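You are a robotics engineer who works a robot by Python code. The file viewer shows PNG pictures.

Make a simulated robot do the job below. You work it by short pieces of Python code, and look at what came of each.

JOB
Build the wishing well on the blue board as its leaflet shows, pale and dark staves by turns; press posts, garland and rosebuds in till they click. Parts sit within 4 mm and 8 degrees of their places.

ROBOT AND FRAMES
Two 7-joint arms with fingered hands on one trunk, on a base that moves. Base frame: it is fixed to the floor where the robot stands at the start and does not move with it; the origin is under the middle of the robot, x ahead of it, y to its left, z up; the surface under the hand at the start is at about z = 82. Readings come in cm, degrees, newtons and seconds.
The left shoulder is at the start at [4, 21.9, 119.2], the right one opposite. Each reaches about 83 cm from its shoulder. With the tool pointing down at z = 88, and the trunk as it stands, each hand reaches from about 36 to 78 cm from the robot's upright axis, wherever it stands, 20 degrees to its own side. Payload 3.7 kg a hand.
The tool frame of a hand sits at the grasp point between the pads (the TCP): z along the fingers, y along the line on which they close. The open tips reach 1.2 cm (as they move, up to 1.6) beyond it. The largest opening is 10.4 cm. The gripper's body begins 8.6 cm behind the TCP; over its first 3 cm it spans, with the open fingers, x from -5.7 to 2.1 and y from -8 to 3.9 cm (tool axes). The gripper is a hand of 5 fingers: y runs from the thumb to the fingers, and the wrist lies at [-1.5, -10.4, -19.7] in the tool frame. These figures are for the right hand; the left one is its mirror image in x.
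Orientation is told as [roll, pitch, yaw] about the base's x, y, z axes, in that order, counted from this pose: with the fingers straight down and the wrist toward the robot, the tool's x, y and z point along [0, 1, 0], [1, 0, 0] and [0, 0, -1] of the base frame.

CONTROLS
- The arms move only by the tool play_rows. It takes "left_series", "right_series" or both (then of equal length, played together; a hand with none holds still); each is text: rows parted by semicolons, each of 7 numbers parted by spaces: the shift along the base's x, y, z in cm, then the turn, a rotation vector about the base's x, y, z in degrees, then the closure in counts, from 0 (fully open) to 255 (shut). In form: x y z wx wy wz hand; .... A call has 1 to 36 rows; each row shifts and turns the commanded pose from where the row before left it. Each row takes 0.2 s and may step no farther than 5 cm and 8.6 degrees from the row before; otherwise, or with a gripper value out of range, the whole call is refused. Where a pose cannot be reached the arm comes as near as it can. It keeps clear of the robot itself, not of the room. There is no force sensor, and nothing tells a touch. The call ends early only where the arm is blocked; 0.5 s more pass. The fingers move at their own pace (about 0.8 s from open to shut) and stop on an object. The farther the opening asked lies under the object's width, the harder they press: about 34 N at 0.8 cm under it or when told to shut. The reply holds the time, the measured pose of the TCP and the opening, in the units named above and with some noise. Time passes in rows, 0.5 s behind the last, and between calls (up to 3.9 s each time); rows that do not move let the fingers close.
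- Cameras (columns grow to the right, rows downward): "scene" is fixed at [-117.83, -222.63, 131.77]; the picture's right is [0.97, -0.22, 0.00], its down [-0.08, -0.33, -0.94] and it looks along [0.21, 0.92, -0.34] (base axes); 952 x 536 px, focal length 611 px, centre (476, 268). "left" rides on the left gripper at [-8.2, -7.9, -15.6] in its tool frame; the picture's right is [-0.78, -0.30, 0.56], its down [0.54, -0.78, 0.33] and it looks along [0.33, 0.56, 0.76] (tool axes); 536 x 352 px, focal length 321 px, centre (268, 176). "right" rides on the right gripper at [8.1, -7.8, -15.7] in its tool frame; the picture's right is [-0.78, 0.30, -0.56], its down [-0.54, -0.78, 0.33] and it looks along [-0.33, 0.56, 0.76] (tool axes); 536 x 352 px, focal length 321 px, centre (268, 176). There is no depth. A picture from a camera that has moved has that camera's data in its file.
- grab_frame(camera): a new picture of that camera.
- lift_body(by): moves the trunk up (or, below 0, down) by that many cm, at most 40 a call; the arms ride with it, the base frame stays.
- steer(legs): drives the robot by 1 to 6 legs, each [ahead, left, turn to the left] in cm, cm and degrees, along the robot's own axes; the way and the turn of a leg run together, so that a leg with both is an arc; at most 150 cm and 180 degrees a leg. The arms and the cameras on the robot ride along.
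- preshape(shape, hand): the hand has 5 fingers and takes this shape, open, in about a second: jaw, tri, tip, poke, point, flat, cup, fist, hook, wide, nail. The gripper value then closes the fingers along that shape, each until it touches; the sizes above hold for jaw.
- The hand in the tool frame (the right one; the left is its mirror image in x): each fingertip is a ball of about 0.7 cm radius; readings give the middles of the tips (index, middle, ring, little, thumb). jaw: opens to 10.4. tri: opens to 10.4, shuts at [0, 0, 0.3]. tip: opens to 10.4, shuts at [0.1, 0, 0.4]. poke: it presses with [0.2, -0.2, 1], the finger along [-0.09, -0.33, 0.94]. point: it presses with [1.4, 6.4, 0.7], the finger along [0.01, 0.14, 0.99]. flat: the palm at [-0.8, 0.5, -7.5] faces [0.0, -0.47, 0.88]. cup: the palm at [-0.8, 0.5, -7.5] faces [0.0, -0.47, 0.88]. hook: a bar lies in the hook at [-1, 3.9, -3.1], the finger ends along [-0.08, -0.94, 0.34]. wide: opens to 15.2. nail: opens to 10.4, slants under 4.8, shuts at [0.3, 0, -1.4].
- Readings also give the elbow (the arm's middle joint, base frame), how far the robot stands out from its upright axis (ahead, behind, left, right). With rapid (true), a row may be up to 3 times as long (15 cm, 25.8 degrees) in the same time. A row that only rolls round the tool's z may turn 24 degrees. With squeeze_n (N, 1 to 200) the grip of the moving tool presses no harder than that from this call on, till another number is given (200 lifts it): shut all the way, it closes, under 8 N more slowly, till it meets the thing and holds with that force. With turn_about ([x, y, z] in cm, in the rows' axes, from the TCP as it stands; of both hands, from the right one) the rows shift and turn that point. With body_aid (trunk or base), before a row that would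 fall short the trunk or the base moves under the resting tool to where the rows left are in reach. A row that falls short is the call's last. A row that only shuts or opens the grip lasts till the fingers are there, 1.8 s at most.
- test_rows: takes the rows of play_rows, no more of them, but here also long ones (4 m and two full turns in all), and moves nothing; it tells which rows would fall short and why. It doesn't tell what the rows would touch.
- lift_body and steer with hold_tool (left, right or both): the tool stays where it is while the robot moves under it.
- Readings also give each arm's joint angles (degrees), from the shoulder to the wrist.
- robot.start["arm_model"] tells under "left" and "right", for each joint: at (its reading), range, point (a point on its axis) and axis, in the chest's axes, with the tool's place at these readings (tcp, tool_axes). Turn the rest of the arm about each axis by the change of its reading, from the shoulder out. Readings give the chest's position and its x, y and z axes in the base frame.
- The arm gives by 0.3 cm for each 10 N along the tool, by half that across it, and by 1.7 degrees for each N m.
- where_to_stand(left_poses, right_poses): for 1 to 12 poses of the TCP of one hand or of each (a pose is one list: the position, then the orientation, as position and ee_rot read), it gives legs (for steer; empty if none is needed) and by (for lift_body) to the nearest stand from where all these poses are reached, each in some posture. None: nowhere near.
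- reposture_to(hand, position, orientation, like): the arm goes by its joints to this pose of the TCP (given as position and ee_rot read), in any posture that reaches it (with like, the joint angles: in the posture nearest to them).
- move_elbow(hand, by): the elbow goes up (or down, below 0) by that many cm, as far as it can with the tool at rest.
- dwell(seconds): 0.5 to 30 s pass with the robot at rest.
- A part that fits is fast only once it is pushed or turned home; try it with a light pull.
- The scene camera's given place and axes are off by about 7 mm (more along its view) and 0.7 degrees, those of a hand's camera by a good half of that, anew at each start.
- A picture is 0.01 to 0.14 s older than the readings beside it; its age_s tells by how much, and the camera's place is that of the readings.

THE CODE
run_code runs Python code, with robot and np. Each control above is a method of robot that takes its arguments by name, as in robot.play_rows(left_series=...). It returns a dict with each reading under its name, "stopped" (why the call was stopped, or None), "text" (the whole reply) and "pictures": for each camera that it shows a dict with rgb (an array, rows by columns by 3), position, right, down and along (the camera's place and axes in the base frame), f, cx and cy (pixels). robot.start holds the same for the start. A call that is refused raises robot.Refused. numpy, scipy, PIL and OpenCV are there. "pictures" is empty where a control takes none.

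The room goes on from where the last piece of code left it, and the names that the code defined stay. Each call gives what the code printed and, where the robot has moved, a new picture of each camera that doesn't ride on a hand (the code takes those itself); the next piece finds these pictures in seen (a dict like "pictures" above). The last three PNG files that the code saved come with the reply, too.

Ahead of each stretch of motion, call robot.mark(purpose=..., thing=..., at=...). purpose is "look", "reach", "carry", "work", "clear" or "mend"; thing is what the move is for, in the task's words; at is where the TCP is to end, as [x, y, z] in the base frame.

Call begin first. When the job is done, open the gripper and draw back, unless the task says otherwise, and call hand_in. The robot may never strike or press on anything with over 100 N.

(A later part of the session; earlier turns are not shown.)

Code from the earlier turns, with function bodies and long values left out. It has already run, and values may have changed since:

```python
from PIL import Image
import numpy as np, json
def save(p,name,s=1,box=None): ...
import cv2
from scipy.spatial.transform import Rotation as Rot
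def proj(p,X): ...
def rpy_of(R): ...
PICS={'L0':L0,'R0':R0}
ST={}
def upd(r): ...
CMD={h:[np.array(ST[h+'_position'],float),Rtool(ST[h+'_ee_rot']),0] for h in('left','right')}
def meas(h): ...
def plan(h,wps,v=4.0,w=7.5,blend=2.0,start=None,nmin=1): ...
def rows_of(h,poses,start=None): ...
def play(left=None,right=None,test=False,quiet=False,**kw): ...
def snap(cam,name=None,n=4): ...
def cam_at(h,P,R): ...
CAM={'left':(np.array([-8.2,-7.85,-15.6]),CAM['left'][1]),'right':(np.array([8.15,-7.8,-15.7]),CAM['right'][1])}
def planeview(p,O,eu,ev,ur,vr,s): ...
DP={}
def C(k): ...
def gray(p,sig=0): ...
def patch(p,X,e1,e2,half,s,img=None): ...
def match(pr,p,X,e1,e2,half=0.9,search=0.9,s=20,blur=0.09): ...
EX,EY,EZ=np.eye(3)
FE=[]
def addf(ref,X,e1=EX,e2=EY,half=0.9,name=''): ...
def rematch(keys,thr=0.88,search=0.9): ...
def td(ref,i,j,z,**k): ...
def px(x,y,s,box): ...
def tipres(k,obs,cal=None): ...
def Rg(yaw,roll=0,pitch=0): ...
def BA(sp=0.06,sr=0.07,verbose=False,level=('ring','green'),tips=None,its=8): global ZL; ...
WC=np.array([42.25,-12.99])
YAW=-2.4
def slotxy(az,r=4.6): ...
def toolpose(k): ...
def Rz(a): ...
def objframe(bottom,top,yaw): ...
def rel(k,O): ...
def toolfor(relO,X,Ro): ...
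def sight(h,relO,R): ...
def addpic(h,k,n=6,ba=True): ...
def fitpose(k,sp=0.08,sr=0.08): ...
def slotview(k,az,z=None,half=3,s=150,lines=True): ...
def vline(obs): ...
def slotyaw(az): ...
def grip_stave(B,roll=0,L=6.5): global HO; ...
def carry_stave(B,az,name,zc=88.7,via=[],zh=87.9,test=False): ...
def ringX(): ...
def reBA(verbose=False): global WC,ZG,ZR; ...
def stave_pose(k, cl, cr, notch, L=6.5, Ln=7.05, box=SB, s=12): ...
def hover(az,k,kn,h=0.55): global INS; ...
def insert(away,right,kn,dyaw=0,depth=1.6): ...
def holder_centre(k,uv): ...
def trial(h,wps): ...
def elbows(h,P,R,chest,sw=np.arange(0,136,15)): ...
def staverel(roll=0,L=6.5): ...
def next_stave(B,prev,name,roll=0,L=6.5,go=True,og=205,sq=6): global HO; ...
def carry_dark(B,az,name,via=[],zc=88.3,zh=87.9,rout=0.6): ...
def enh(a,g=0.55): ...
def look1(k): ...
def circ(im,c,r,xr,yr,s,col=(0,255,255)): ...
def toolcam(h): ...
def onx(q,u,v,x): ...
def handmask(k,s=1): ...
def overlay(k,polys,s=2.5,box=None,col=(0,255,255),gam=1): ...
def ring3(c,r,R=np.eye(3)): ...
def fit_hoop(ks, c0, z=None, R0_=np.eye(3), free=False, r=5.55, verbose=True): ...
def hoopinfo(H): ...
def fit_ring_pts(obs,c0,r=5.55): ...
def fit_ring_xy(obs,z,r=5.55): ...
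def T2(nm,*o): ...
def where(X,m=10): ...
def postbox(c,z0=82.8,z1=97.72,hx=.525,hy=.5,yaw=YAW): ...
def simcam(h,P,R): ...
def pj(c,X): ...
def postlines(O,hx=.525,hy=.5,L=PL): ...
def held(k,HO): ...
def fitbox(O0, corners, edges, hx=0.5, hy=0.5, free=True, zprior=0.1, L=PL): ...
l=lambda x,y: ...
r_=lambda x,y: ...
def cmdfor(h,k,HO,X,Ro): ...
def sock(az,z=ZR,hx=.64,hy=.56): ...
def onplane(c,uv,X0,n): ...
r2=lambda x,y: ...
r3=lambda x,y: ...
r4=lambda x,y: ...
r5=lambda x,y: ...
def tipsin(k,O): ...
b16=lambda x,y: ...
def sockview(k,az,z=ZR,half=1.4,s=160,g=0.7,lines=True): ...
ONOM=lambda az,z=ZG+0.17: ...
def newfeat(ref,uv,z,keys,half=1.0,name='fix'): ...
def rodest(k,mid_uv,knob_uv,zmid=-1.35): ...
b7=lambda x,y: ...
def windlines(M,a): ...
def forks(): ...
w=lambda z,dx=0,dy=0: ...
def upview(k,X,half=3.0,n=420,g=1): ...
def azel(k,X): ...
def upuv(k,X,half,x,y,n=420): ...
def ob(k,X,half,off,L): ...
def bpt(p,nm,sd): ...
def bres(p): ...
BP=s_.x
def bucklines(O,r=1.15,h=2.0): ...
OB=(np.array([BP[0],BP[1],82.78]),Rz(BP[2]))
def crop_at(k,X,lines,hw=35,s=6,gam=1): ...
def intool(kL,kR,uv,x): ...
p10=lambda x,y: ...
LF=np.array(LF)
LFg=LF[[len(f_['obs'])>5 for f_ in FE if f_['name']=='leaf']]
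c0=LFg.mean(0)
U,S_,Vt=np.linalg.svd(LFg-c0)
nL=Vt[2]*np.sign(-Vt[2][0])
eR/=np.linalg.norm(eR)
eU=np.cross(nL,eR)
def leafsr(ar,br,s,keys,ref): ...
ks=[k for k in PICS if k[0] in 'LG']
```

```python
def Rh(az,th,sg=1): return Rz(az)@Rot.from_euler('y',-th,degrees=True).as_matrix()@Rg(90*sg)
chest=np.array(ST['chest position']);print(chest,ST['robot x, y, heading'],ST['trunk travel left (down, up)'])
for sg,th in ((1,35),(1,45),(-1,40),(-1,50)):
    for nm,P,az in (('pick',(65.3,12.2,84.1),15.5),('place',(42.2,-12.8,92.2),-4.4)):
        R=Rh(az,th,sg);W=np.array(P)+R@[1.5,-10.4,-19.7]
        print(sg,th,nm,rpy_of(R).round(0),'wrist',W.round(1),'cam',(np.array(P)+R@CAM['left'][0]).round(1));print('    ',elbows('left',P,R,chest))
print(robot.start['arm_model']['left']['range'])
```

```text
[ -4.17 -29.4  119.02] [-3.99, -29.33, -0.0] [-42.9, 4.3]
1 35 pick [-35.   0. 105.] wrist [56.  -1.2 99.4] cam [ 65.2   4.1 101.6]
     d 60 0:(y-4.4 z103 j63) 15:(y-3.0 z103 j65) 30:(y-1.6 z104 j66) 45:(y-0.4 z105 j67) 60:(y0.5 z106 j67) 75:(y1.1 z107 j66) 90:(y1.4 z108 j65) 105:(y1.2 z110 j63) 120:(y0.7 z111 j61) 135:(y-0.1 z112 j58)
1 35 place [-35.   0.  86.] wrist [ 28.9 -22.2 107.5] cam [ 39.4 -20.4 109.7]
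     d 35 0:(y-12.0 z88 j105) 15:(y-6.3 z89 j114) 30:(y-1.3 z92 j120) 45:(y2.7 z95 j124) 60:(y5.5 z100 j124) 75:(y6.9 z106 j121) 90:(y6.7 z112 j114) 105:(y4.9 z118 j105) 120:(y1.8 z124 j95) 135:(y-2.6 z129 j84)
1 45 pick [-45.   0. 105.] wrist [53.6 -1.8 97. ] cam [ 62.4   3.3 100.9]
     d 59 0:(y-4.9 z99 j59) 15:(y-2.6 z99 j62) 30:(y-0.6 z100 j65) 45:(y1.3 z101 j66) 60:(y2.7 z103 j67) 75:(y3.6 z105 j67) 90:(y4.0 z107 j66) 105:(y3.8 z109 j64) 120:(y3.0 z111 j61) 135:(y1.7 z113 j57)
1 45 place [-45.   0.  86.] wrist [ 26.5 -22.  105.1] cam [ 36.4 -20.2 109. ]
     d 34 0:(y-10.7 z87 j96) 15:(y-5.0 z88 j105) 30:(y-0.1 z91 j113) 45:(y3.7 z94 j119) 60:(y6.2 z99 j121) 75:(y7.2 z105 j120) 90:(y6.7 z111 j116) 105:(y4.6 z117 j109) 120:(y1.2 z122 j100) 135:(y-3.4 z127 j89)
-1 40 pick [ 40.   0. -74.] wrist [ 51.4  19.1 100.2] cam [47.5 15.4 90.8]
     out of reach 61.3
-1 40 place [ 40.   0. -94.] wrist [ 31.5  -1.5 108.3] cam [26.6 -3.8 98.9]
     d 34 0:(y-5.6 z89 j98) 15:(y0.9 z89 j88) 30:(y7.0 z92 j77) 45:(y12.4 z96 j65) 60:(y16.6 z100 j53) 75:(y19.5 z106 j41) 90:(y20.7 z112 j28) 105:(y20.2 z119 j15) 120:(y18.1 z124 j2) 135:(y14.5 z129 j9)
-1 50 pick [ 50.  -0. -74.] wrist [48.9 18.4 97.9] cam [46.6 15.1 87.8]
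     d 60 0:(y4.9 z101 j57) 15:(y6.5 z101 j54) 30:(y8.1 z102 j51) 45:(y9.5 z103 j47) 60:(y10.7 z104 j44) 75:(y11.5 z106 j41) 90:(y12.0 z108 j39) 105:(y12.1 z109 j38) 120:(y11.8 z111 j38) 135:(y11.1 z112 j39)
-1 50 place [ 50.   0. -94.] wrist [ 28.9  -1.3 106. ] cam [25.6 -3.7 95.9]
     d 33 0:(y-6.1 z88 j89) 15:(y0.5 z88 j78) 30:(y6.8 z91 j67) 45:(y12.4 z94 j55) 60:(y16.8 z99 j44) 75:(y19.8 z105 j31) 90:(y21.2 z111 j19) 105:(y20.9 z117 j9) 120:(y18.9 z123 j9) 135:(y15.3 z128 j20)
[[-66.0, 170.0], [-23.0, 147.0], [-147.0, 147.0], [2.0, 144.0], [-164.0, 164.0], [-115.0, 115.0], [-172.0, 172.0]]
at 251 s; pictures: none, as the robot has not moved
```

```python
TH=35
Rp=Rh(15.5,TH);Rq=Rh(YAW-2,TH)
def tcp_for(Xball,R,off=(-0.03,-0.1,0.33)): return np.array(Xball)-R@np.array(off)
Pp=tcp_for([65.43,12.24,83.8],Rp);Pq=tcp_for([WC[0],WC[1],91.8],Rq);print(Pp,Pq)
P0,R0=CMD['left'][:2]
app=[(P0+[0,0,5.2],R0,150,2.2),((50,-4,102),Rh(-45,12)if False else Rg(40,-12),150,3),(Pp-7*Rp[:,2]+[0,0,1],Rp,150,3)]
back=[(Pp,Rp,150),(Pp+[-1,-1,6],Rp,255),((54,0,101),Rh(5,TH),255),((40.4,-12.6,102),Rq,255),(Pq+[-2,0,0.8],Rq,255),(Pq,Rq,255)]
pl=plan('left',app+back,v=12,w=22,blend=0.1);r=robot.test_rows(left_series=rows_of('left',pl));print(len(pl),r['text'][:900]);print([k for k in r if k not in ST])
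```

```text
[65.19719918 12.27921284 84.05311288] [ 42.21392923 -12.66057744  92.05311288]
19 left hand would fall short: row 18 (row 18: the arm would meet the robot's body; short by 4.2 cm and 2.0 degrees; another posture of the arm reaches the last pose; with body_aid the robot looks for a place from which the rows are in reach)
left fingertips at the last pose, as now bent (base frame): [[42.0, -10.9, 93.4], [39.1, -13.1, 95.4], [37.2, -13.3, 95.2], [35.9, -13.2, 95.1], [41.6, -14.9, 93.4]]
['text', 'left hand would fall short', 'left fingertips at the last pose, as now bent (base frame)', 'pictures']
at 251 s; pictures: scene
```

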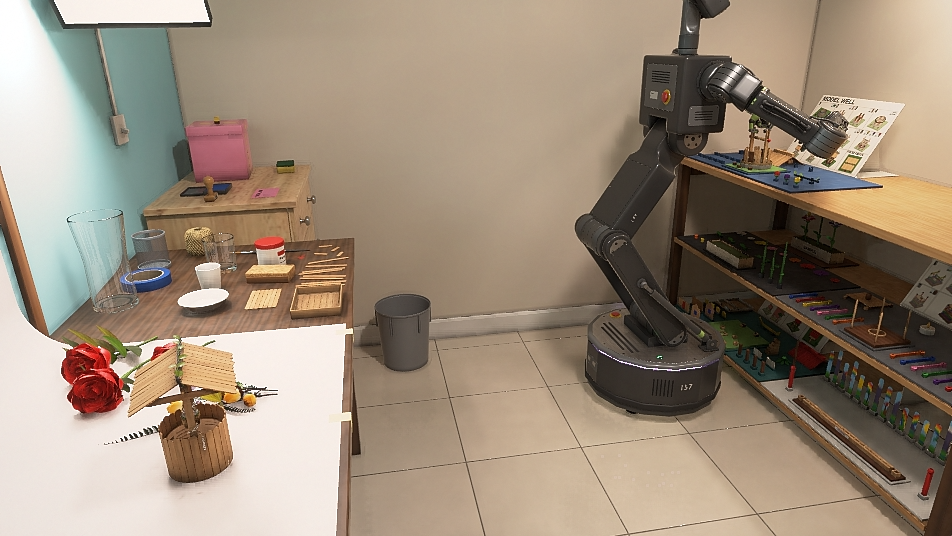

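```python
def tst(wl,wr=None,v=12,w=22):
    pl=plan('left',wl,v=v,w=w,blend=0.1);kw=dict(left_series=rows_of('left',pl))
    if wr:
        pr=plan('right',wr,v=v,w=w,blend=0.1);pr=pr+[pr[-1]]*(len(pl)-len(pr));kw['right_series']=rows_of('right',pr)
    r=robot.test_rows(**kw);print(len(pl),r['text'].split('left fingertips')[0][:330].replace('\n',' | '))
tst(app+back,[(CMD['right'][0]+[0,-18,0],None,None)])
for sh in ([0,8,0],[0,14,0],[0,20,0],[8,0,0],[6,10,0],[0,0,-4],[0,0,8]):
    sh=np.array(sh);b2=back[:3]+[(p+sh,R_,g) for p,R_,g in back[3:]]
    print(sh,end=' ');tst(app+b2)
    print('     ',elbows('left',Pq+sh,Rq,chest))
```

```text
19 left hand would fall short: row 18 (row 18: the arm would meet the robot's body; short by 4.2 cm and 2.0 degrees; another posture of the arm reaches the last pose; with body_aid the robot looks for a place from which the rows are in reach) | 
[0 8 0] 19 every row is in reach | 
      d 32 0:(y-9.2 z88 j98) 15:(y-2.7 z89 j106) 30:(y3.2 z91 j112) 45:(y8.1 z95 j115) 60:(y11.7 z100 j116) 75:(y13.7 z106 j113) 90:(y14.0 z112 j108) 105:(y12.6 z118 j100) 120:(y9.6 z124 j91) 135:(y5.2 z129 j81)
[ 0 14  0] 19 every row is in reach | 
      d 32 0:(y-7.6 z88 j93) 15:(y-0.9 z88 j100) 30:(y5.4 z91 j105) 45:(y10.8 z95 j108) 60:(y14.9 z100 j108) 75:(y17.4 z106 j105) 90:(y18.3 z112 j101) 105:(y17.3 z118 j94) 120:(y14.7 z124 j86) 135:(y10.5 z129 j77)
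[ 0 20  0] 19 every row is in reach | 
      d 32 0:(y-6.1 z88 j88) 15:(y0.6 z89 j93) 30:(y6.9 z91 j97) 45:(y12.4 z95 j99) 60:(y16.9 z100 j99) 75:(y19.8 z106 j96) 90:(y21.1 z112 j92) 105:(y20.7 z118 j86) 120:(y18.6 z124 j79) 135:(y14.9 z129 j71)
[8 0 0] 19 every row is in reach | 
      d 42 0:(y-13.1 z91 j97) 15:(y-7.8 z92 j105) 30:(y-3.1 z94 j110) 45:(y0.9 z97 j113) 60:(y3.7 z102 j113) 75:(y5.2 z107 j110) 90:(y5.4 z112 j104) 105:(y4.1 z118 j97) 120:(y1.4 z123 j88) 135:(y-2.3 z127 j78)
[ 6 10  0] 18 every row is in reach | 
      d 38 0:(y-9.0 z89 j92) 15:(y-2.9 z90 j99) 30:(y2.8 z92 j104) 45:(y7.6 z96 j107) 60:(y11.1 z101 j107) 75:(y13.3 z106 j104) 90:(y13.9 z112 j99) 105:(y12.8 z118 j92) 120:(y10.2 z124 j84) 135:(y6.2 z128 j74)
[ 0  0 -4] 19 every row is in reach | 
      d 36 0:(y-10.9 z88 j99) 15:(y-5.4 z88 j108) 30:(y-0.5 z91 j114) 45:(y3.3 z94 j118) 60:(y5.8 z99 j119) 75:(y6.8 z104 j116) 90:(y6.4 z110 j111) 105:(y4.4 z116 j103) 120:(y1.1 z121 j93) 135:(y-3.4 z125 j83)
[0 0 8] 19 left hand would fall short: row 18, 19 (row 18: joint 6, 7 at its end (1 is at the shoulder); short by 7.6 cm and 3.0 degrees; another posture of the arm reaches the last pose; with body_aid the robot looks for a place from which the rows are in reach) | 
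      d 33 0:(y-14.5 z91 j114) 15:(y-8.6 z92 j124) 30:(y-3.2 z94 j131) 45:(y1.4 z98 j135) 60:(y4.8 z104 j134) 75:(y6.8 z110 j128) 90:(y7.2 z116 j120) 105:(y6.1 z123 j110) 120:(y3.5 z129 j98) 135:(y-0.4 z134 j86)
at 251 s; pictures: scene
```

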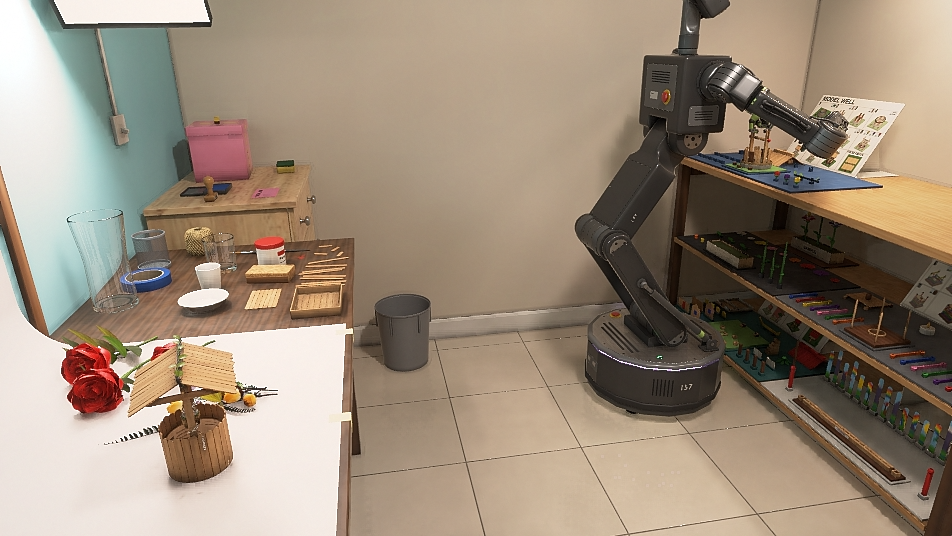

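```python
robot.mark(purpose='reach',thing='bucket',at=[float(a) for a in Pp])
upd(robot.preshape(shape='tip',hand='left'));CMD['left'][2]=0
P0,R0=CMD['left'][:2]
app=[(P0+[0,0,5.0],R0,90,2.2),((51,-4,102),Rg(42,-12),150,3),(Pp-5.5*Rp[:,2]+[-0.2,0.2,0.8],Rp,150,3)]
pl=plan('left',app,w=8,blend=2);print(len(pl));play(left=pl,test=True)
play(left=pl)
upd(robot.dwell(seconds=0.5))
addpic('left','L86');addpic('right','R45');print(ST['left_fingertips'],ST['stands out'])
Image.fromarray(overlay('L86',bucklines(OB),2.5)).save('a.png');Image.fromarray(crop_at('L86',OB[0]+[0,0,2.7],bucklines(OB),60,8)).save('b.png');save(PICS['R45'],'c.png',4,(40,0,340,220))
```

```text
17
every row is in reach
left fingertips at the last pose, as now bent (base frame): [[60.9, 16.8, 89.1], [59.1, 10.1, 92.7], [57.4, 9.2, 92.4], [56.2, 8.9, 92.3], [64.0, 5.7, 89.2]]
t 255.9 rows 17
left [62.43 11.36 89.28] [-34.9, -0.7, 105.0] err [ 0.47 -0.28 -0.08] [ 0.6  0.3 -0.5] open 4.27 q [82.2, 32.4, -106.1, 57.8, 44.5, -79.3, 157.0] elb [27.04, 7.79, 114.65]
few features 0
R45 11 feat, med px 0.23 dp [ 0.03  0.1  -0.02 -0.01 -0.01 -0.07] tool [ 47.01 -30.5   94.94] [ -0.2 -35.2  69.9] -cmd [ 0.09 -0.18  0.33]
[[-0.03, 2.74, 0.46], [0.91, -0.44, -4.67], [2.52, -0.69, -5.53], [3.68, -0.76, -6.23], [-0.08, -2.87, 0.22]] [69.0, 32.3, 45.7, 48.3]
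at 256 s; pictures: scene, a.png, b.png, c.png
```

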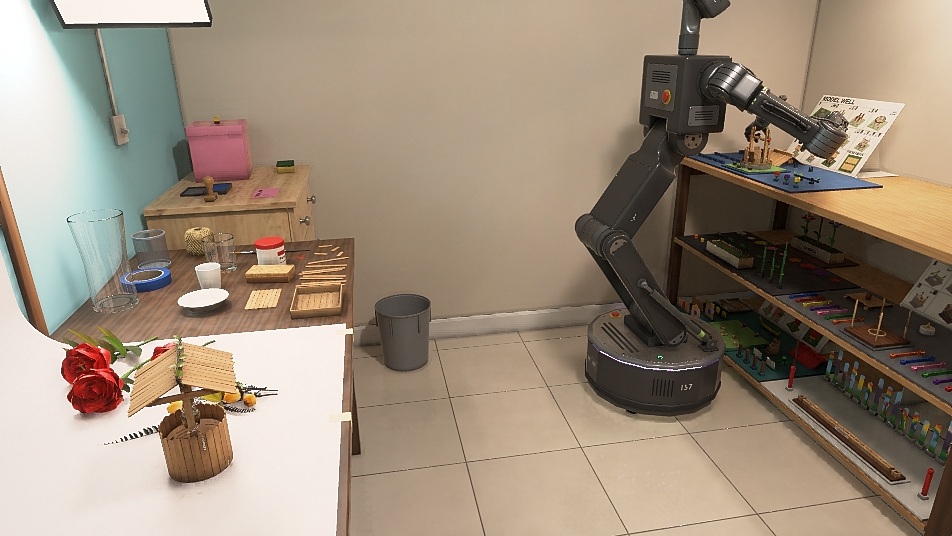

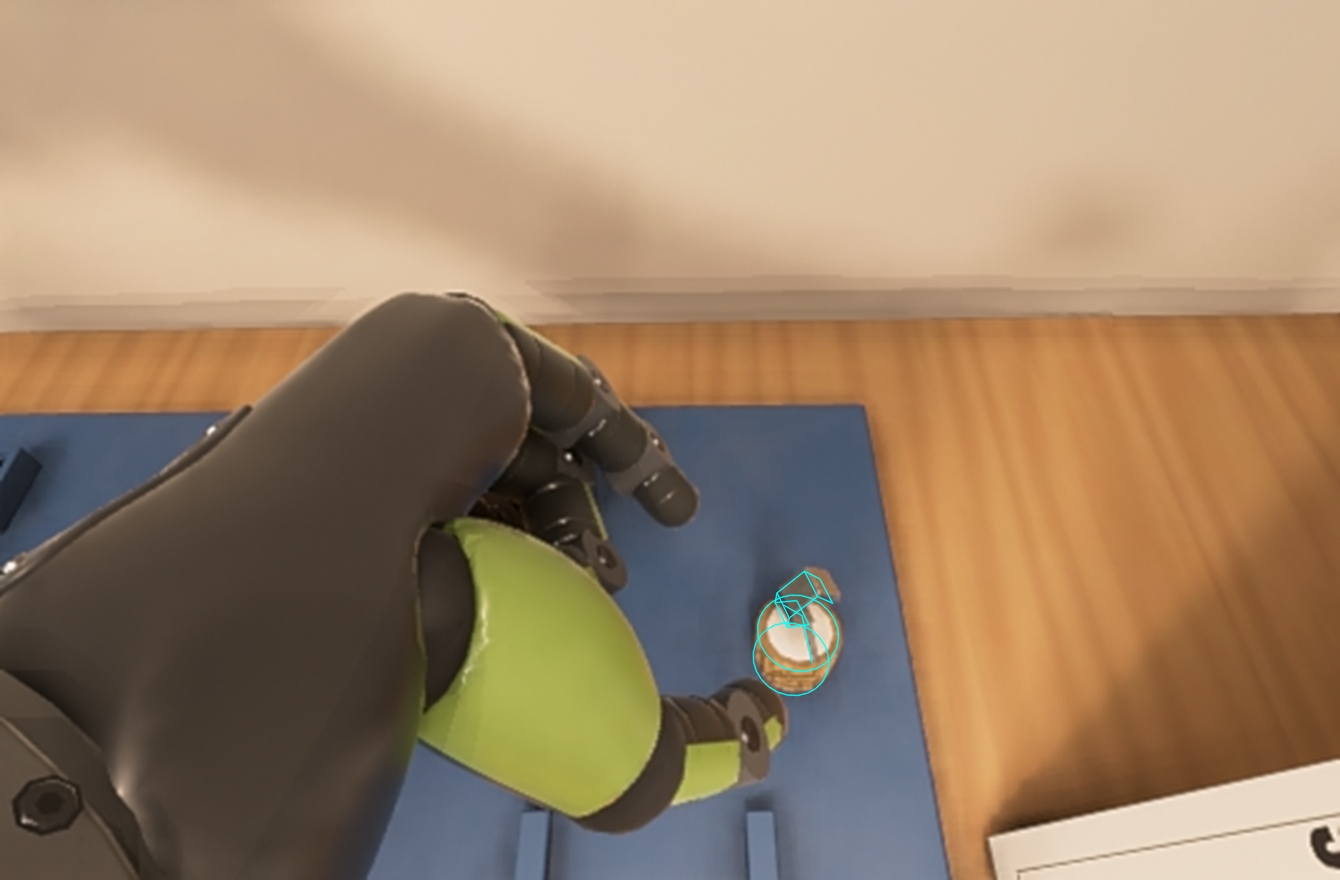

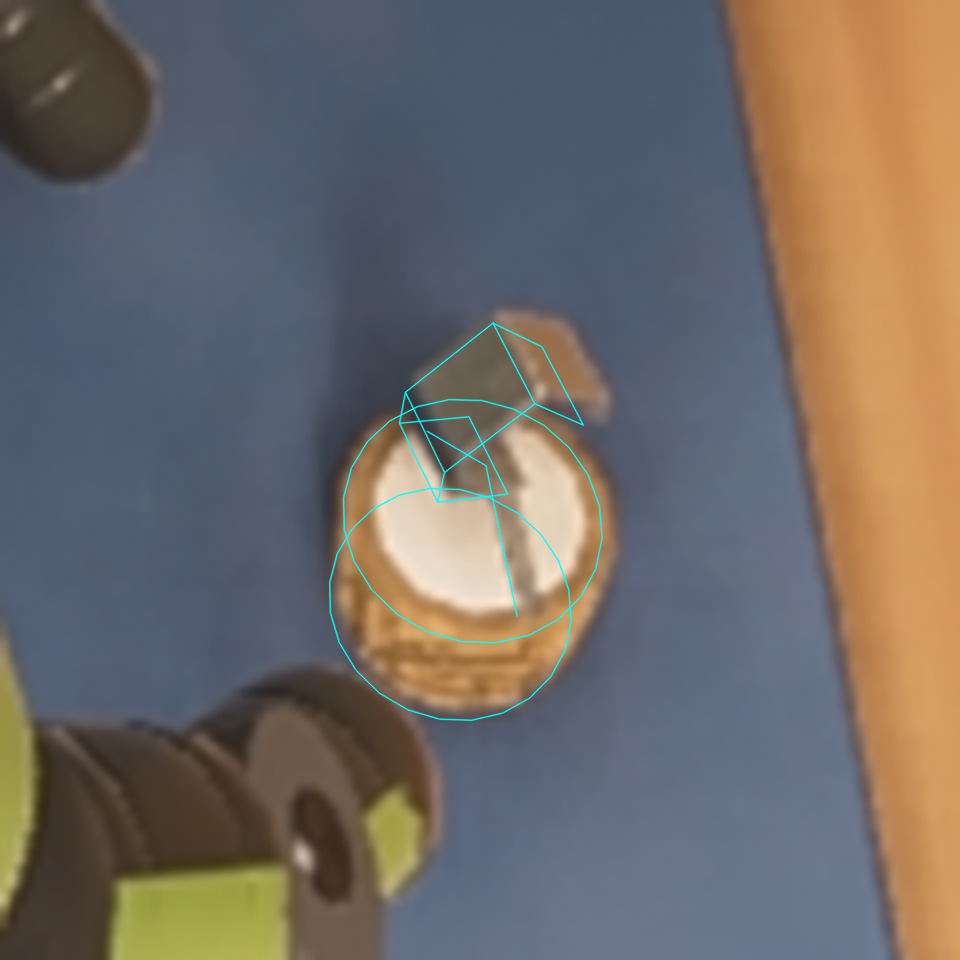

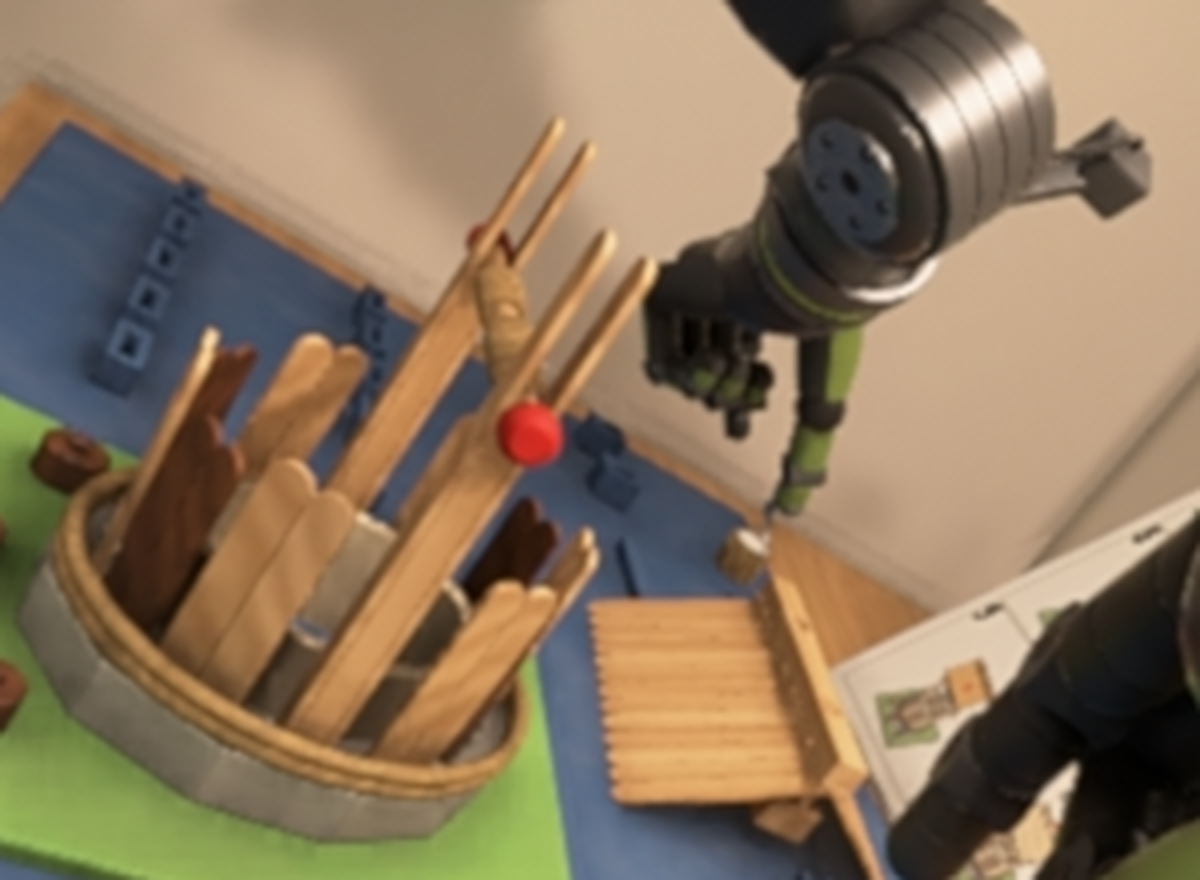

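```python
BP[12],BP[13]=0.72,4.35
DP['L86']=np.zeros(6);Pa,Ra=toolpose('L86');off=CMD['left'][0]-Pa;dR=CMD['left'][1]@Ra.T;print(off,Rot.from_matrix(dR).as_rotvec(degrees=True))
Pg=tcp_for([65.51,12.32,83.85],Rp)+off;Rg_=dR@Rp
play(left=plan('left',[(Pg-2*Rp[:,2]+[0,0,0.3],Rg_,160,1.5),(Pg,Rg_,165,0.8)],blend=1))
upd(robot.dwell(seconds=0.5))
snap('left','L87',6);DP['L87']=np.zeros(6);addpic('right','R46');print(ST['left_fingertips'],toolpose('L87')[0])
P,R=toolpose('L87');print(P+PICS['L87']['tips'][[0,4]]@R.T)
OB2=(np.array([65.51,12.32,82.78]),OB[1])
Image.fromarray(overlay('L87',bucklines(OB2),8,(215,165,355,300))).save('a.png');save(PICS['R46'],'c.png',9,(170,60,290,170))
```

```text
[-0.53183247  0.23046912  0.0915772 ] [-0.64843671 -0.26026922  0.72686493]
t 258.2 rows 6
left [65.05 12.36 84.07] [-35.4, 0.1, 105.8] err [ 0.3  -0.23 -0.12] [ 0.7 -0.2 -0.4] open 3.88 q [74.5, 21.7, -103.8, 33.2, 44.8, -67.8, 151.6] elb [28.57, 2.54, 110.85]
R46 10 feat, med px 0.21 dp [ 0.04  0.12 -0.02  0.   -0.01 -0.09] tool [ 47.02 -30.5   94.93] [ -0.2 -35.2  69.9] -cmd [ 0.1  -0.17  0.32]
[[0.02, 2.63, 0.42], [0.91, -0.44, -4.67], [2.52, -0.69, -5.53], [3.62, -0.77, -6.17], [0.01, -2.61, 0.16]] [65.13989791 12.27798179 84.18500692]
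[[64.64498368 14.86973563 83.82227843]
 [65.92988592  9.78850345 84.05766277]]
at 259 s; pictures: scene, a.png, c.png
```

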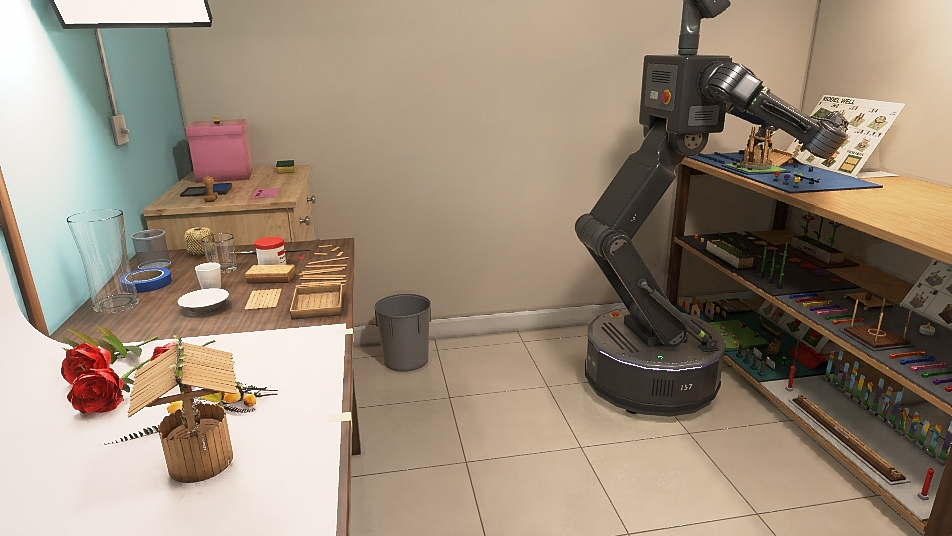

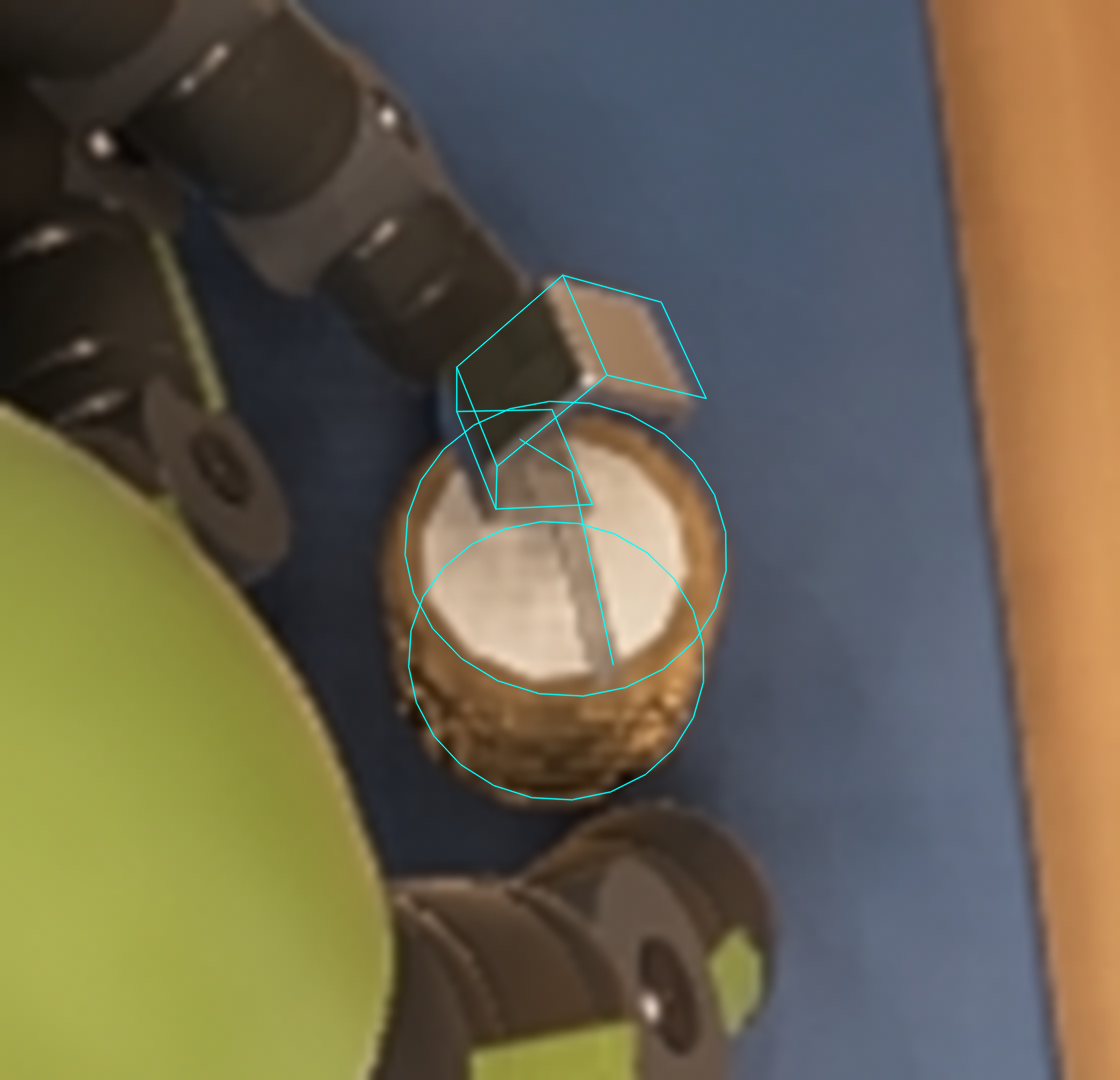

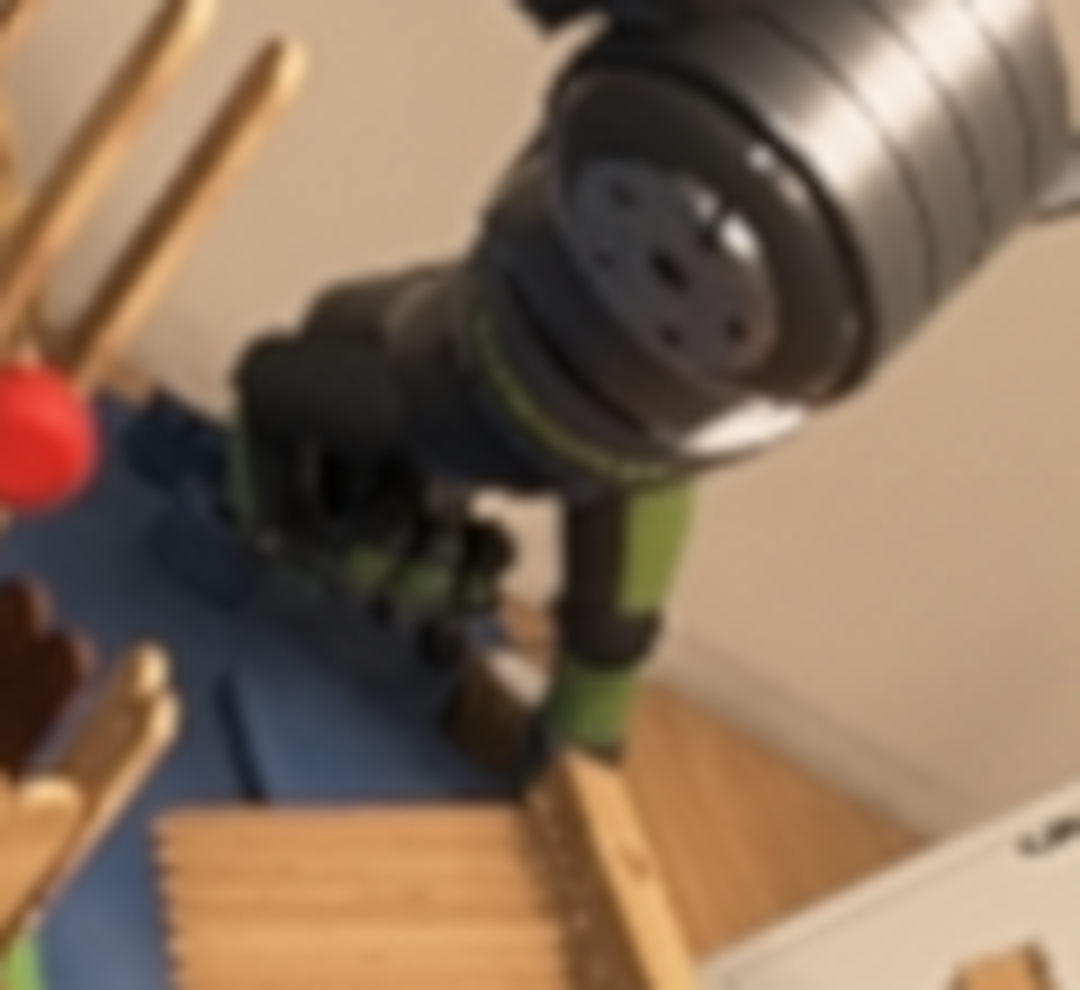

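```python
P,R=CMD['left'][:2];P=P+[0.13,0.0,-0.08]
play(left=[[P,R,170],[P,R,255]],squeeze_n=4)
snap('left','L88',6);DP['L88']=np.zeros(6);print(ST['left_fingertips'])
Image.fromarray(overlay('L88',bucklines((np.array([65.42,12.27,82.78]),OB[1])),8,(215,165,355,300))).save('a.png')
if 1.5<ST['left_opening']<2.6:
    robot.mark(purpose='carry',thing='bucket',at=[float(a) for a in Pq])
    play(left=plan('left',[(P+[0,0,1.5],R,255,0.8),(P+[-1,-0.5,5],R,255,2),((59,7,97),Rh(10,TH),255,3),((55,3,102),Rh(6,TH),255,2.5)],blend=2))
    upd(robot.dwell(seconds=0.5))
    addpic('left','L89');addpic('right','R47');print(ST['left_fingertips'])
    save(PICS['L89'],'b.png',8,(215,165,355,300));save(PICS['R47'],'c.png',2.5)
```

```text
t 260.0 rows 2
left [65.02 12.34 84.07] [-35.3, 0.0, 105.9] err [ 0.14 -0.25 -0.04] [ 0.7 -0.  -0.3] open 2.03 q [74.4, 21.5, -103.8, 32.8, 44.8, -67.9, 151.5] elb [28.82, 2.24, 110.37]
[[-0.11, 1.41, 0.47], [0.91, -0.44, -4.67], [2.52, -0.69, -5.53], [3.77, -0.85, -6.07], [0.04, -2.25, 0.35]]
t 263.0 rows 12
left [ 55.43   2.87 102.16] [-35.3, -0.4, 95.5] err [ 0.43 -0.13  0.16] [ 0.4 -0.3 -0.5] open 1.64 q [97.6, 42.7, -104.5, 95.4, 48.3, -98.5, 159.9] elb [24.39, 12.49, 122.4]
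L89 11 feat, med px 0.20 dp [-0.18  0.06  0.04  0.05  0.04 -0.02] tool [ 55.32   2.88 102.12] [-35.1  -0.5  95.4] -cmd [ 0.32 -0.12  0.12]
R47 10 feat, med px 0.34 dp [ 0.02  0.09 -0.02  0.01 -0.01 -0.06] tool [ 47.   -30.49  94.95] [ -0.2 -35.2  69.9] -cmd [ 0.07 -0.17  0.33]
[[-0.12, 1.18, 0.41], [0.81, -0.36, -5.4], [2.52, -0.46, -6.09], [3.68, -0.74, -6.75], [-0.13, -2.22, 0.26]]
at 264 s; pictures: scene, a.png, b.png, c.png
```

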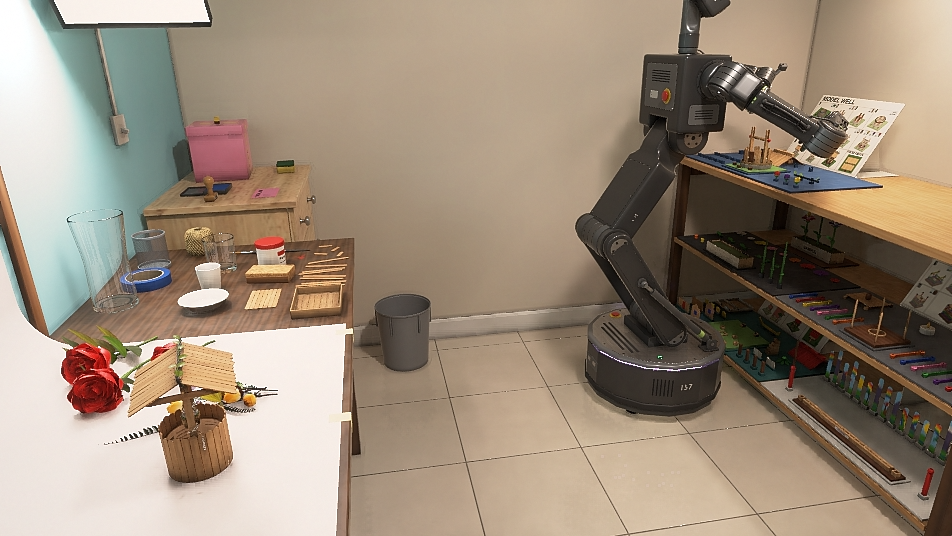

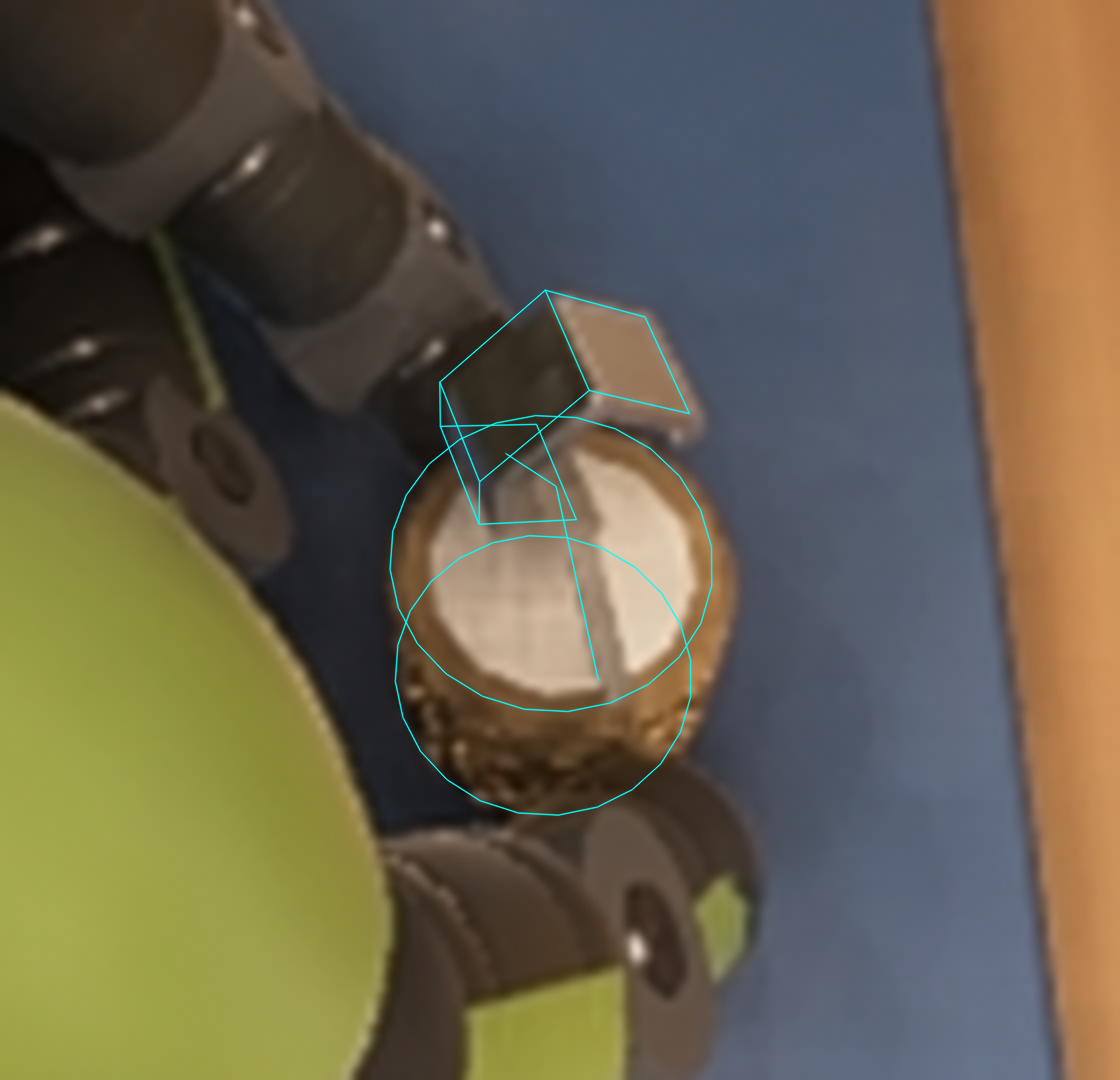

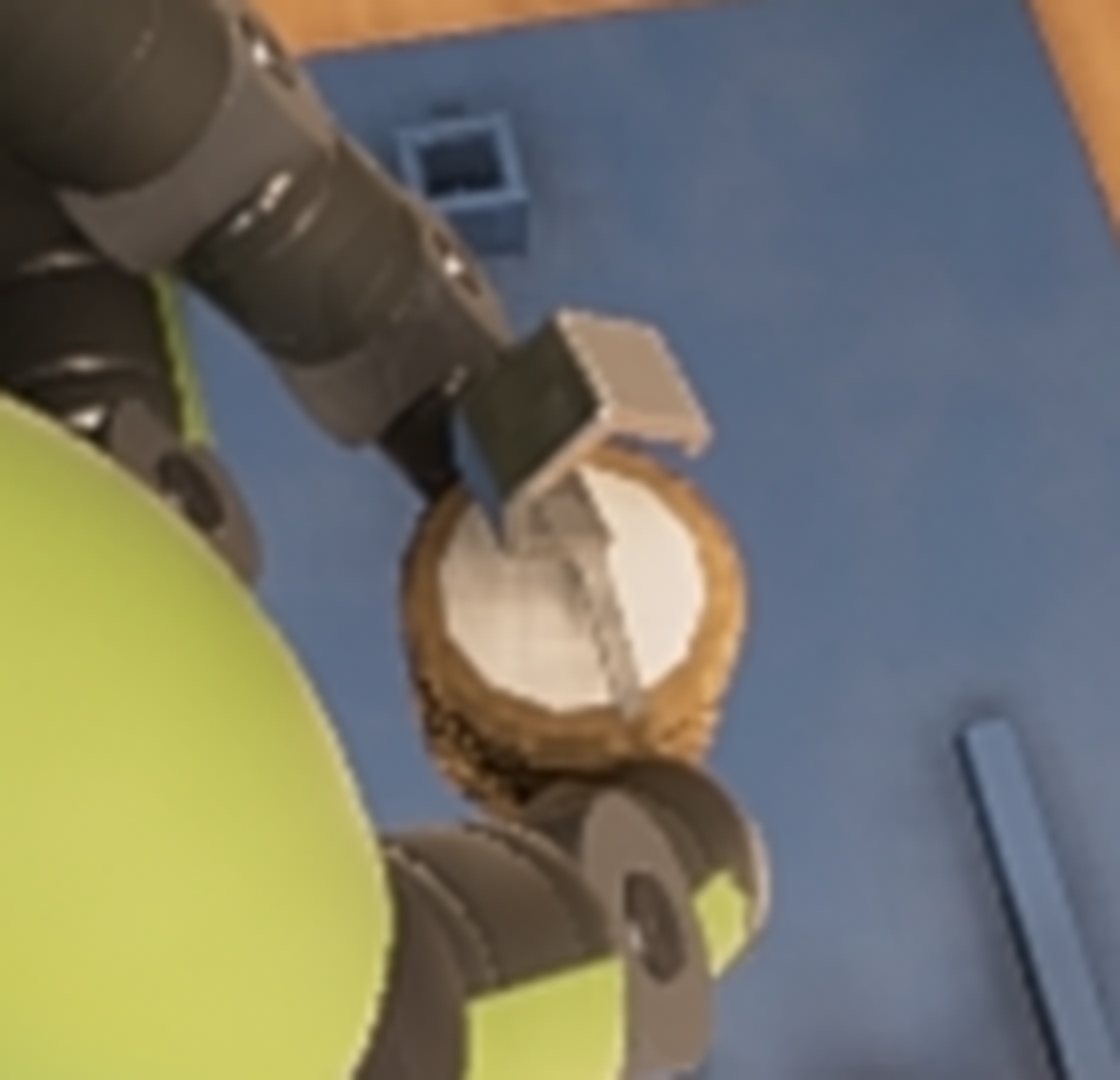

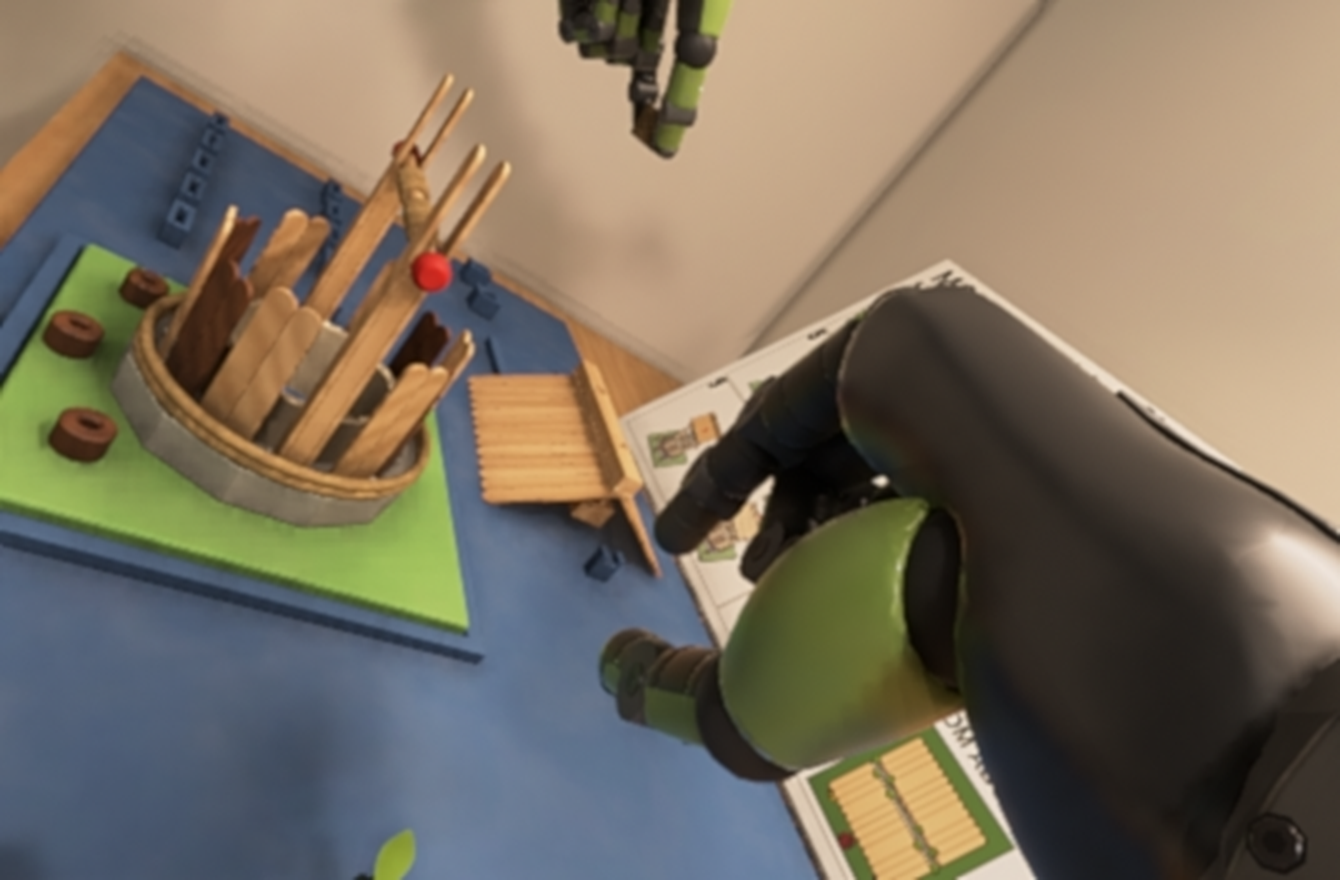

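```python
offL=CMD['left'][0]-meas('left')[0];offR=CMD['right'][0]-meas('right')[0];b0=np.array(ST['robot x, y, heading'])
r=upd(robot.steer(legs=[[0,-11,0]],hold_tool='right'));print(r['stopped'],ST['robot x, y, heading'],ST['left_position'],ST['left_ee_rot'],ST['right_position'],ST['right_ee_rot'],ST['chest position'])
b1=np.array(ST['robot x, y, heading']);dR=Rz(b1[2]-b0[2])
CMD['left'][0]=np.array([*b1[:2],0])+dR@(CMD['left'][0]-[*b0[:2],0]);CMD['left'][1]=dR@CMD['left'][1]
print(meas('left')[0]-CMD['left'][0],-offL,meas('right')[0]-CMD['right'][0],-offR)
upd(robot.dwell(seconds=0.5))
addpic('left','L90');addpic('right','R48');print(ST['left_fingertips'])
save(PICS['L90'],'a.png',2.5);save(PICS['R48'],'c.png',2.5)
```

```text
None [-4.52, -39.7, 0.1] [55.31, -8.14, 102.11] [-35.2, -0.4, 95.4] [47.04, -30.38, 94.94] [-0.1, -35.0, 69.9] [-4.12, -40.14, 119.08]
[ 0.89651631 -0.87290768  0.11      ] [ 0.41 -0.13  0.14] [ 0.11626373 -0.05866771  0.32679089] [ 0.07626373 -0.02866771  0.32679089]
L90 41 feat, med px 0.07 dp [-0.05  0.1  -0.14  0.08  0.02  0.1 ] tool [ 55.35  -7.95 102.05] [-35.2  -0.5  95.4] -cmd [ 0.93 -0.68  0.05]
R48 11 feat, med px 0.27 dp [-0.11  0.03 -0.09 -0.02  0.05  0.01] tool [ 47.05 -30.32  94.96] [ -0.2 -35.1  69.8] -cmd [ 0.12 -0.    0.35]
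[[-0.12, 1.18, 0.41], [0.81, -0.36, -5.4], [2.52, -0.46, -6.09], [3.68, -0.74, -6.75], [0.09, -2.19, 0.29]]
at 267 s; pictures: scene, a.png, c.png
```

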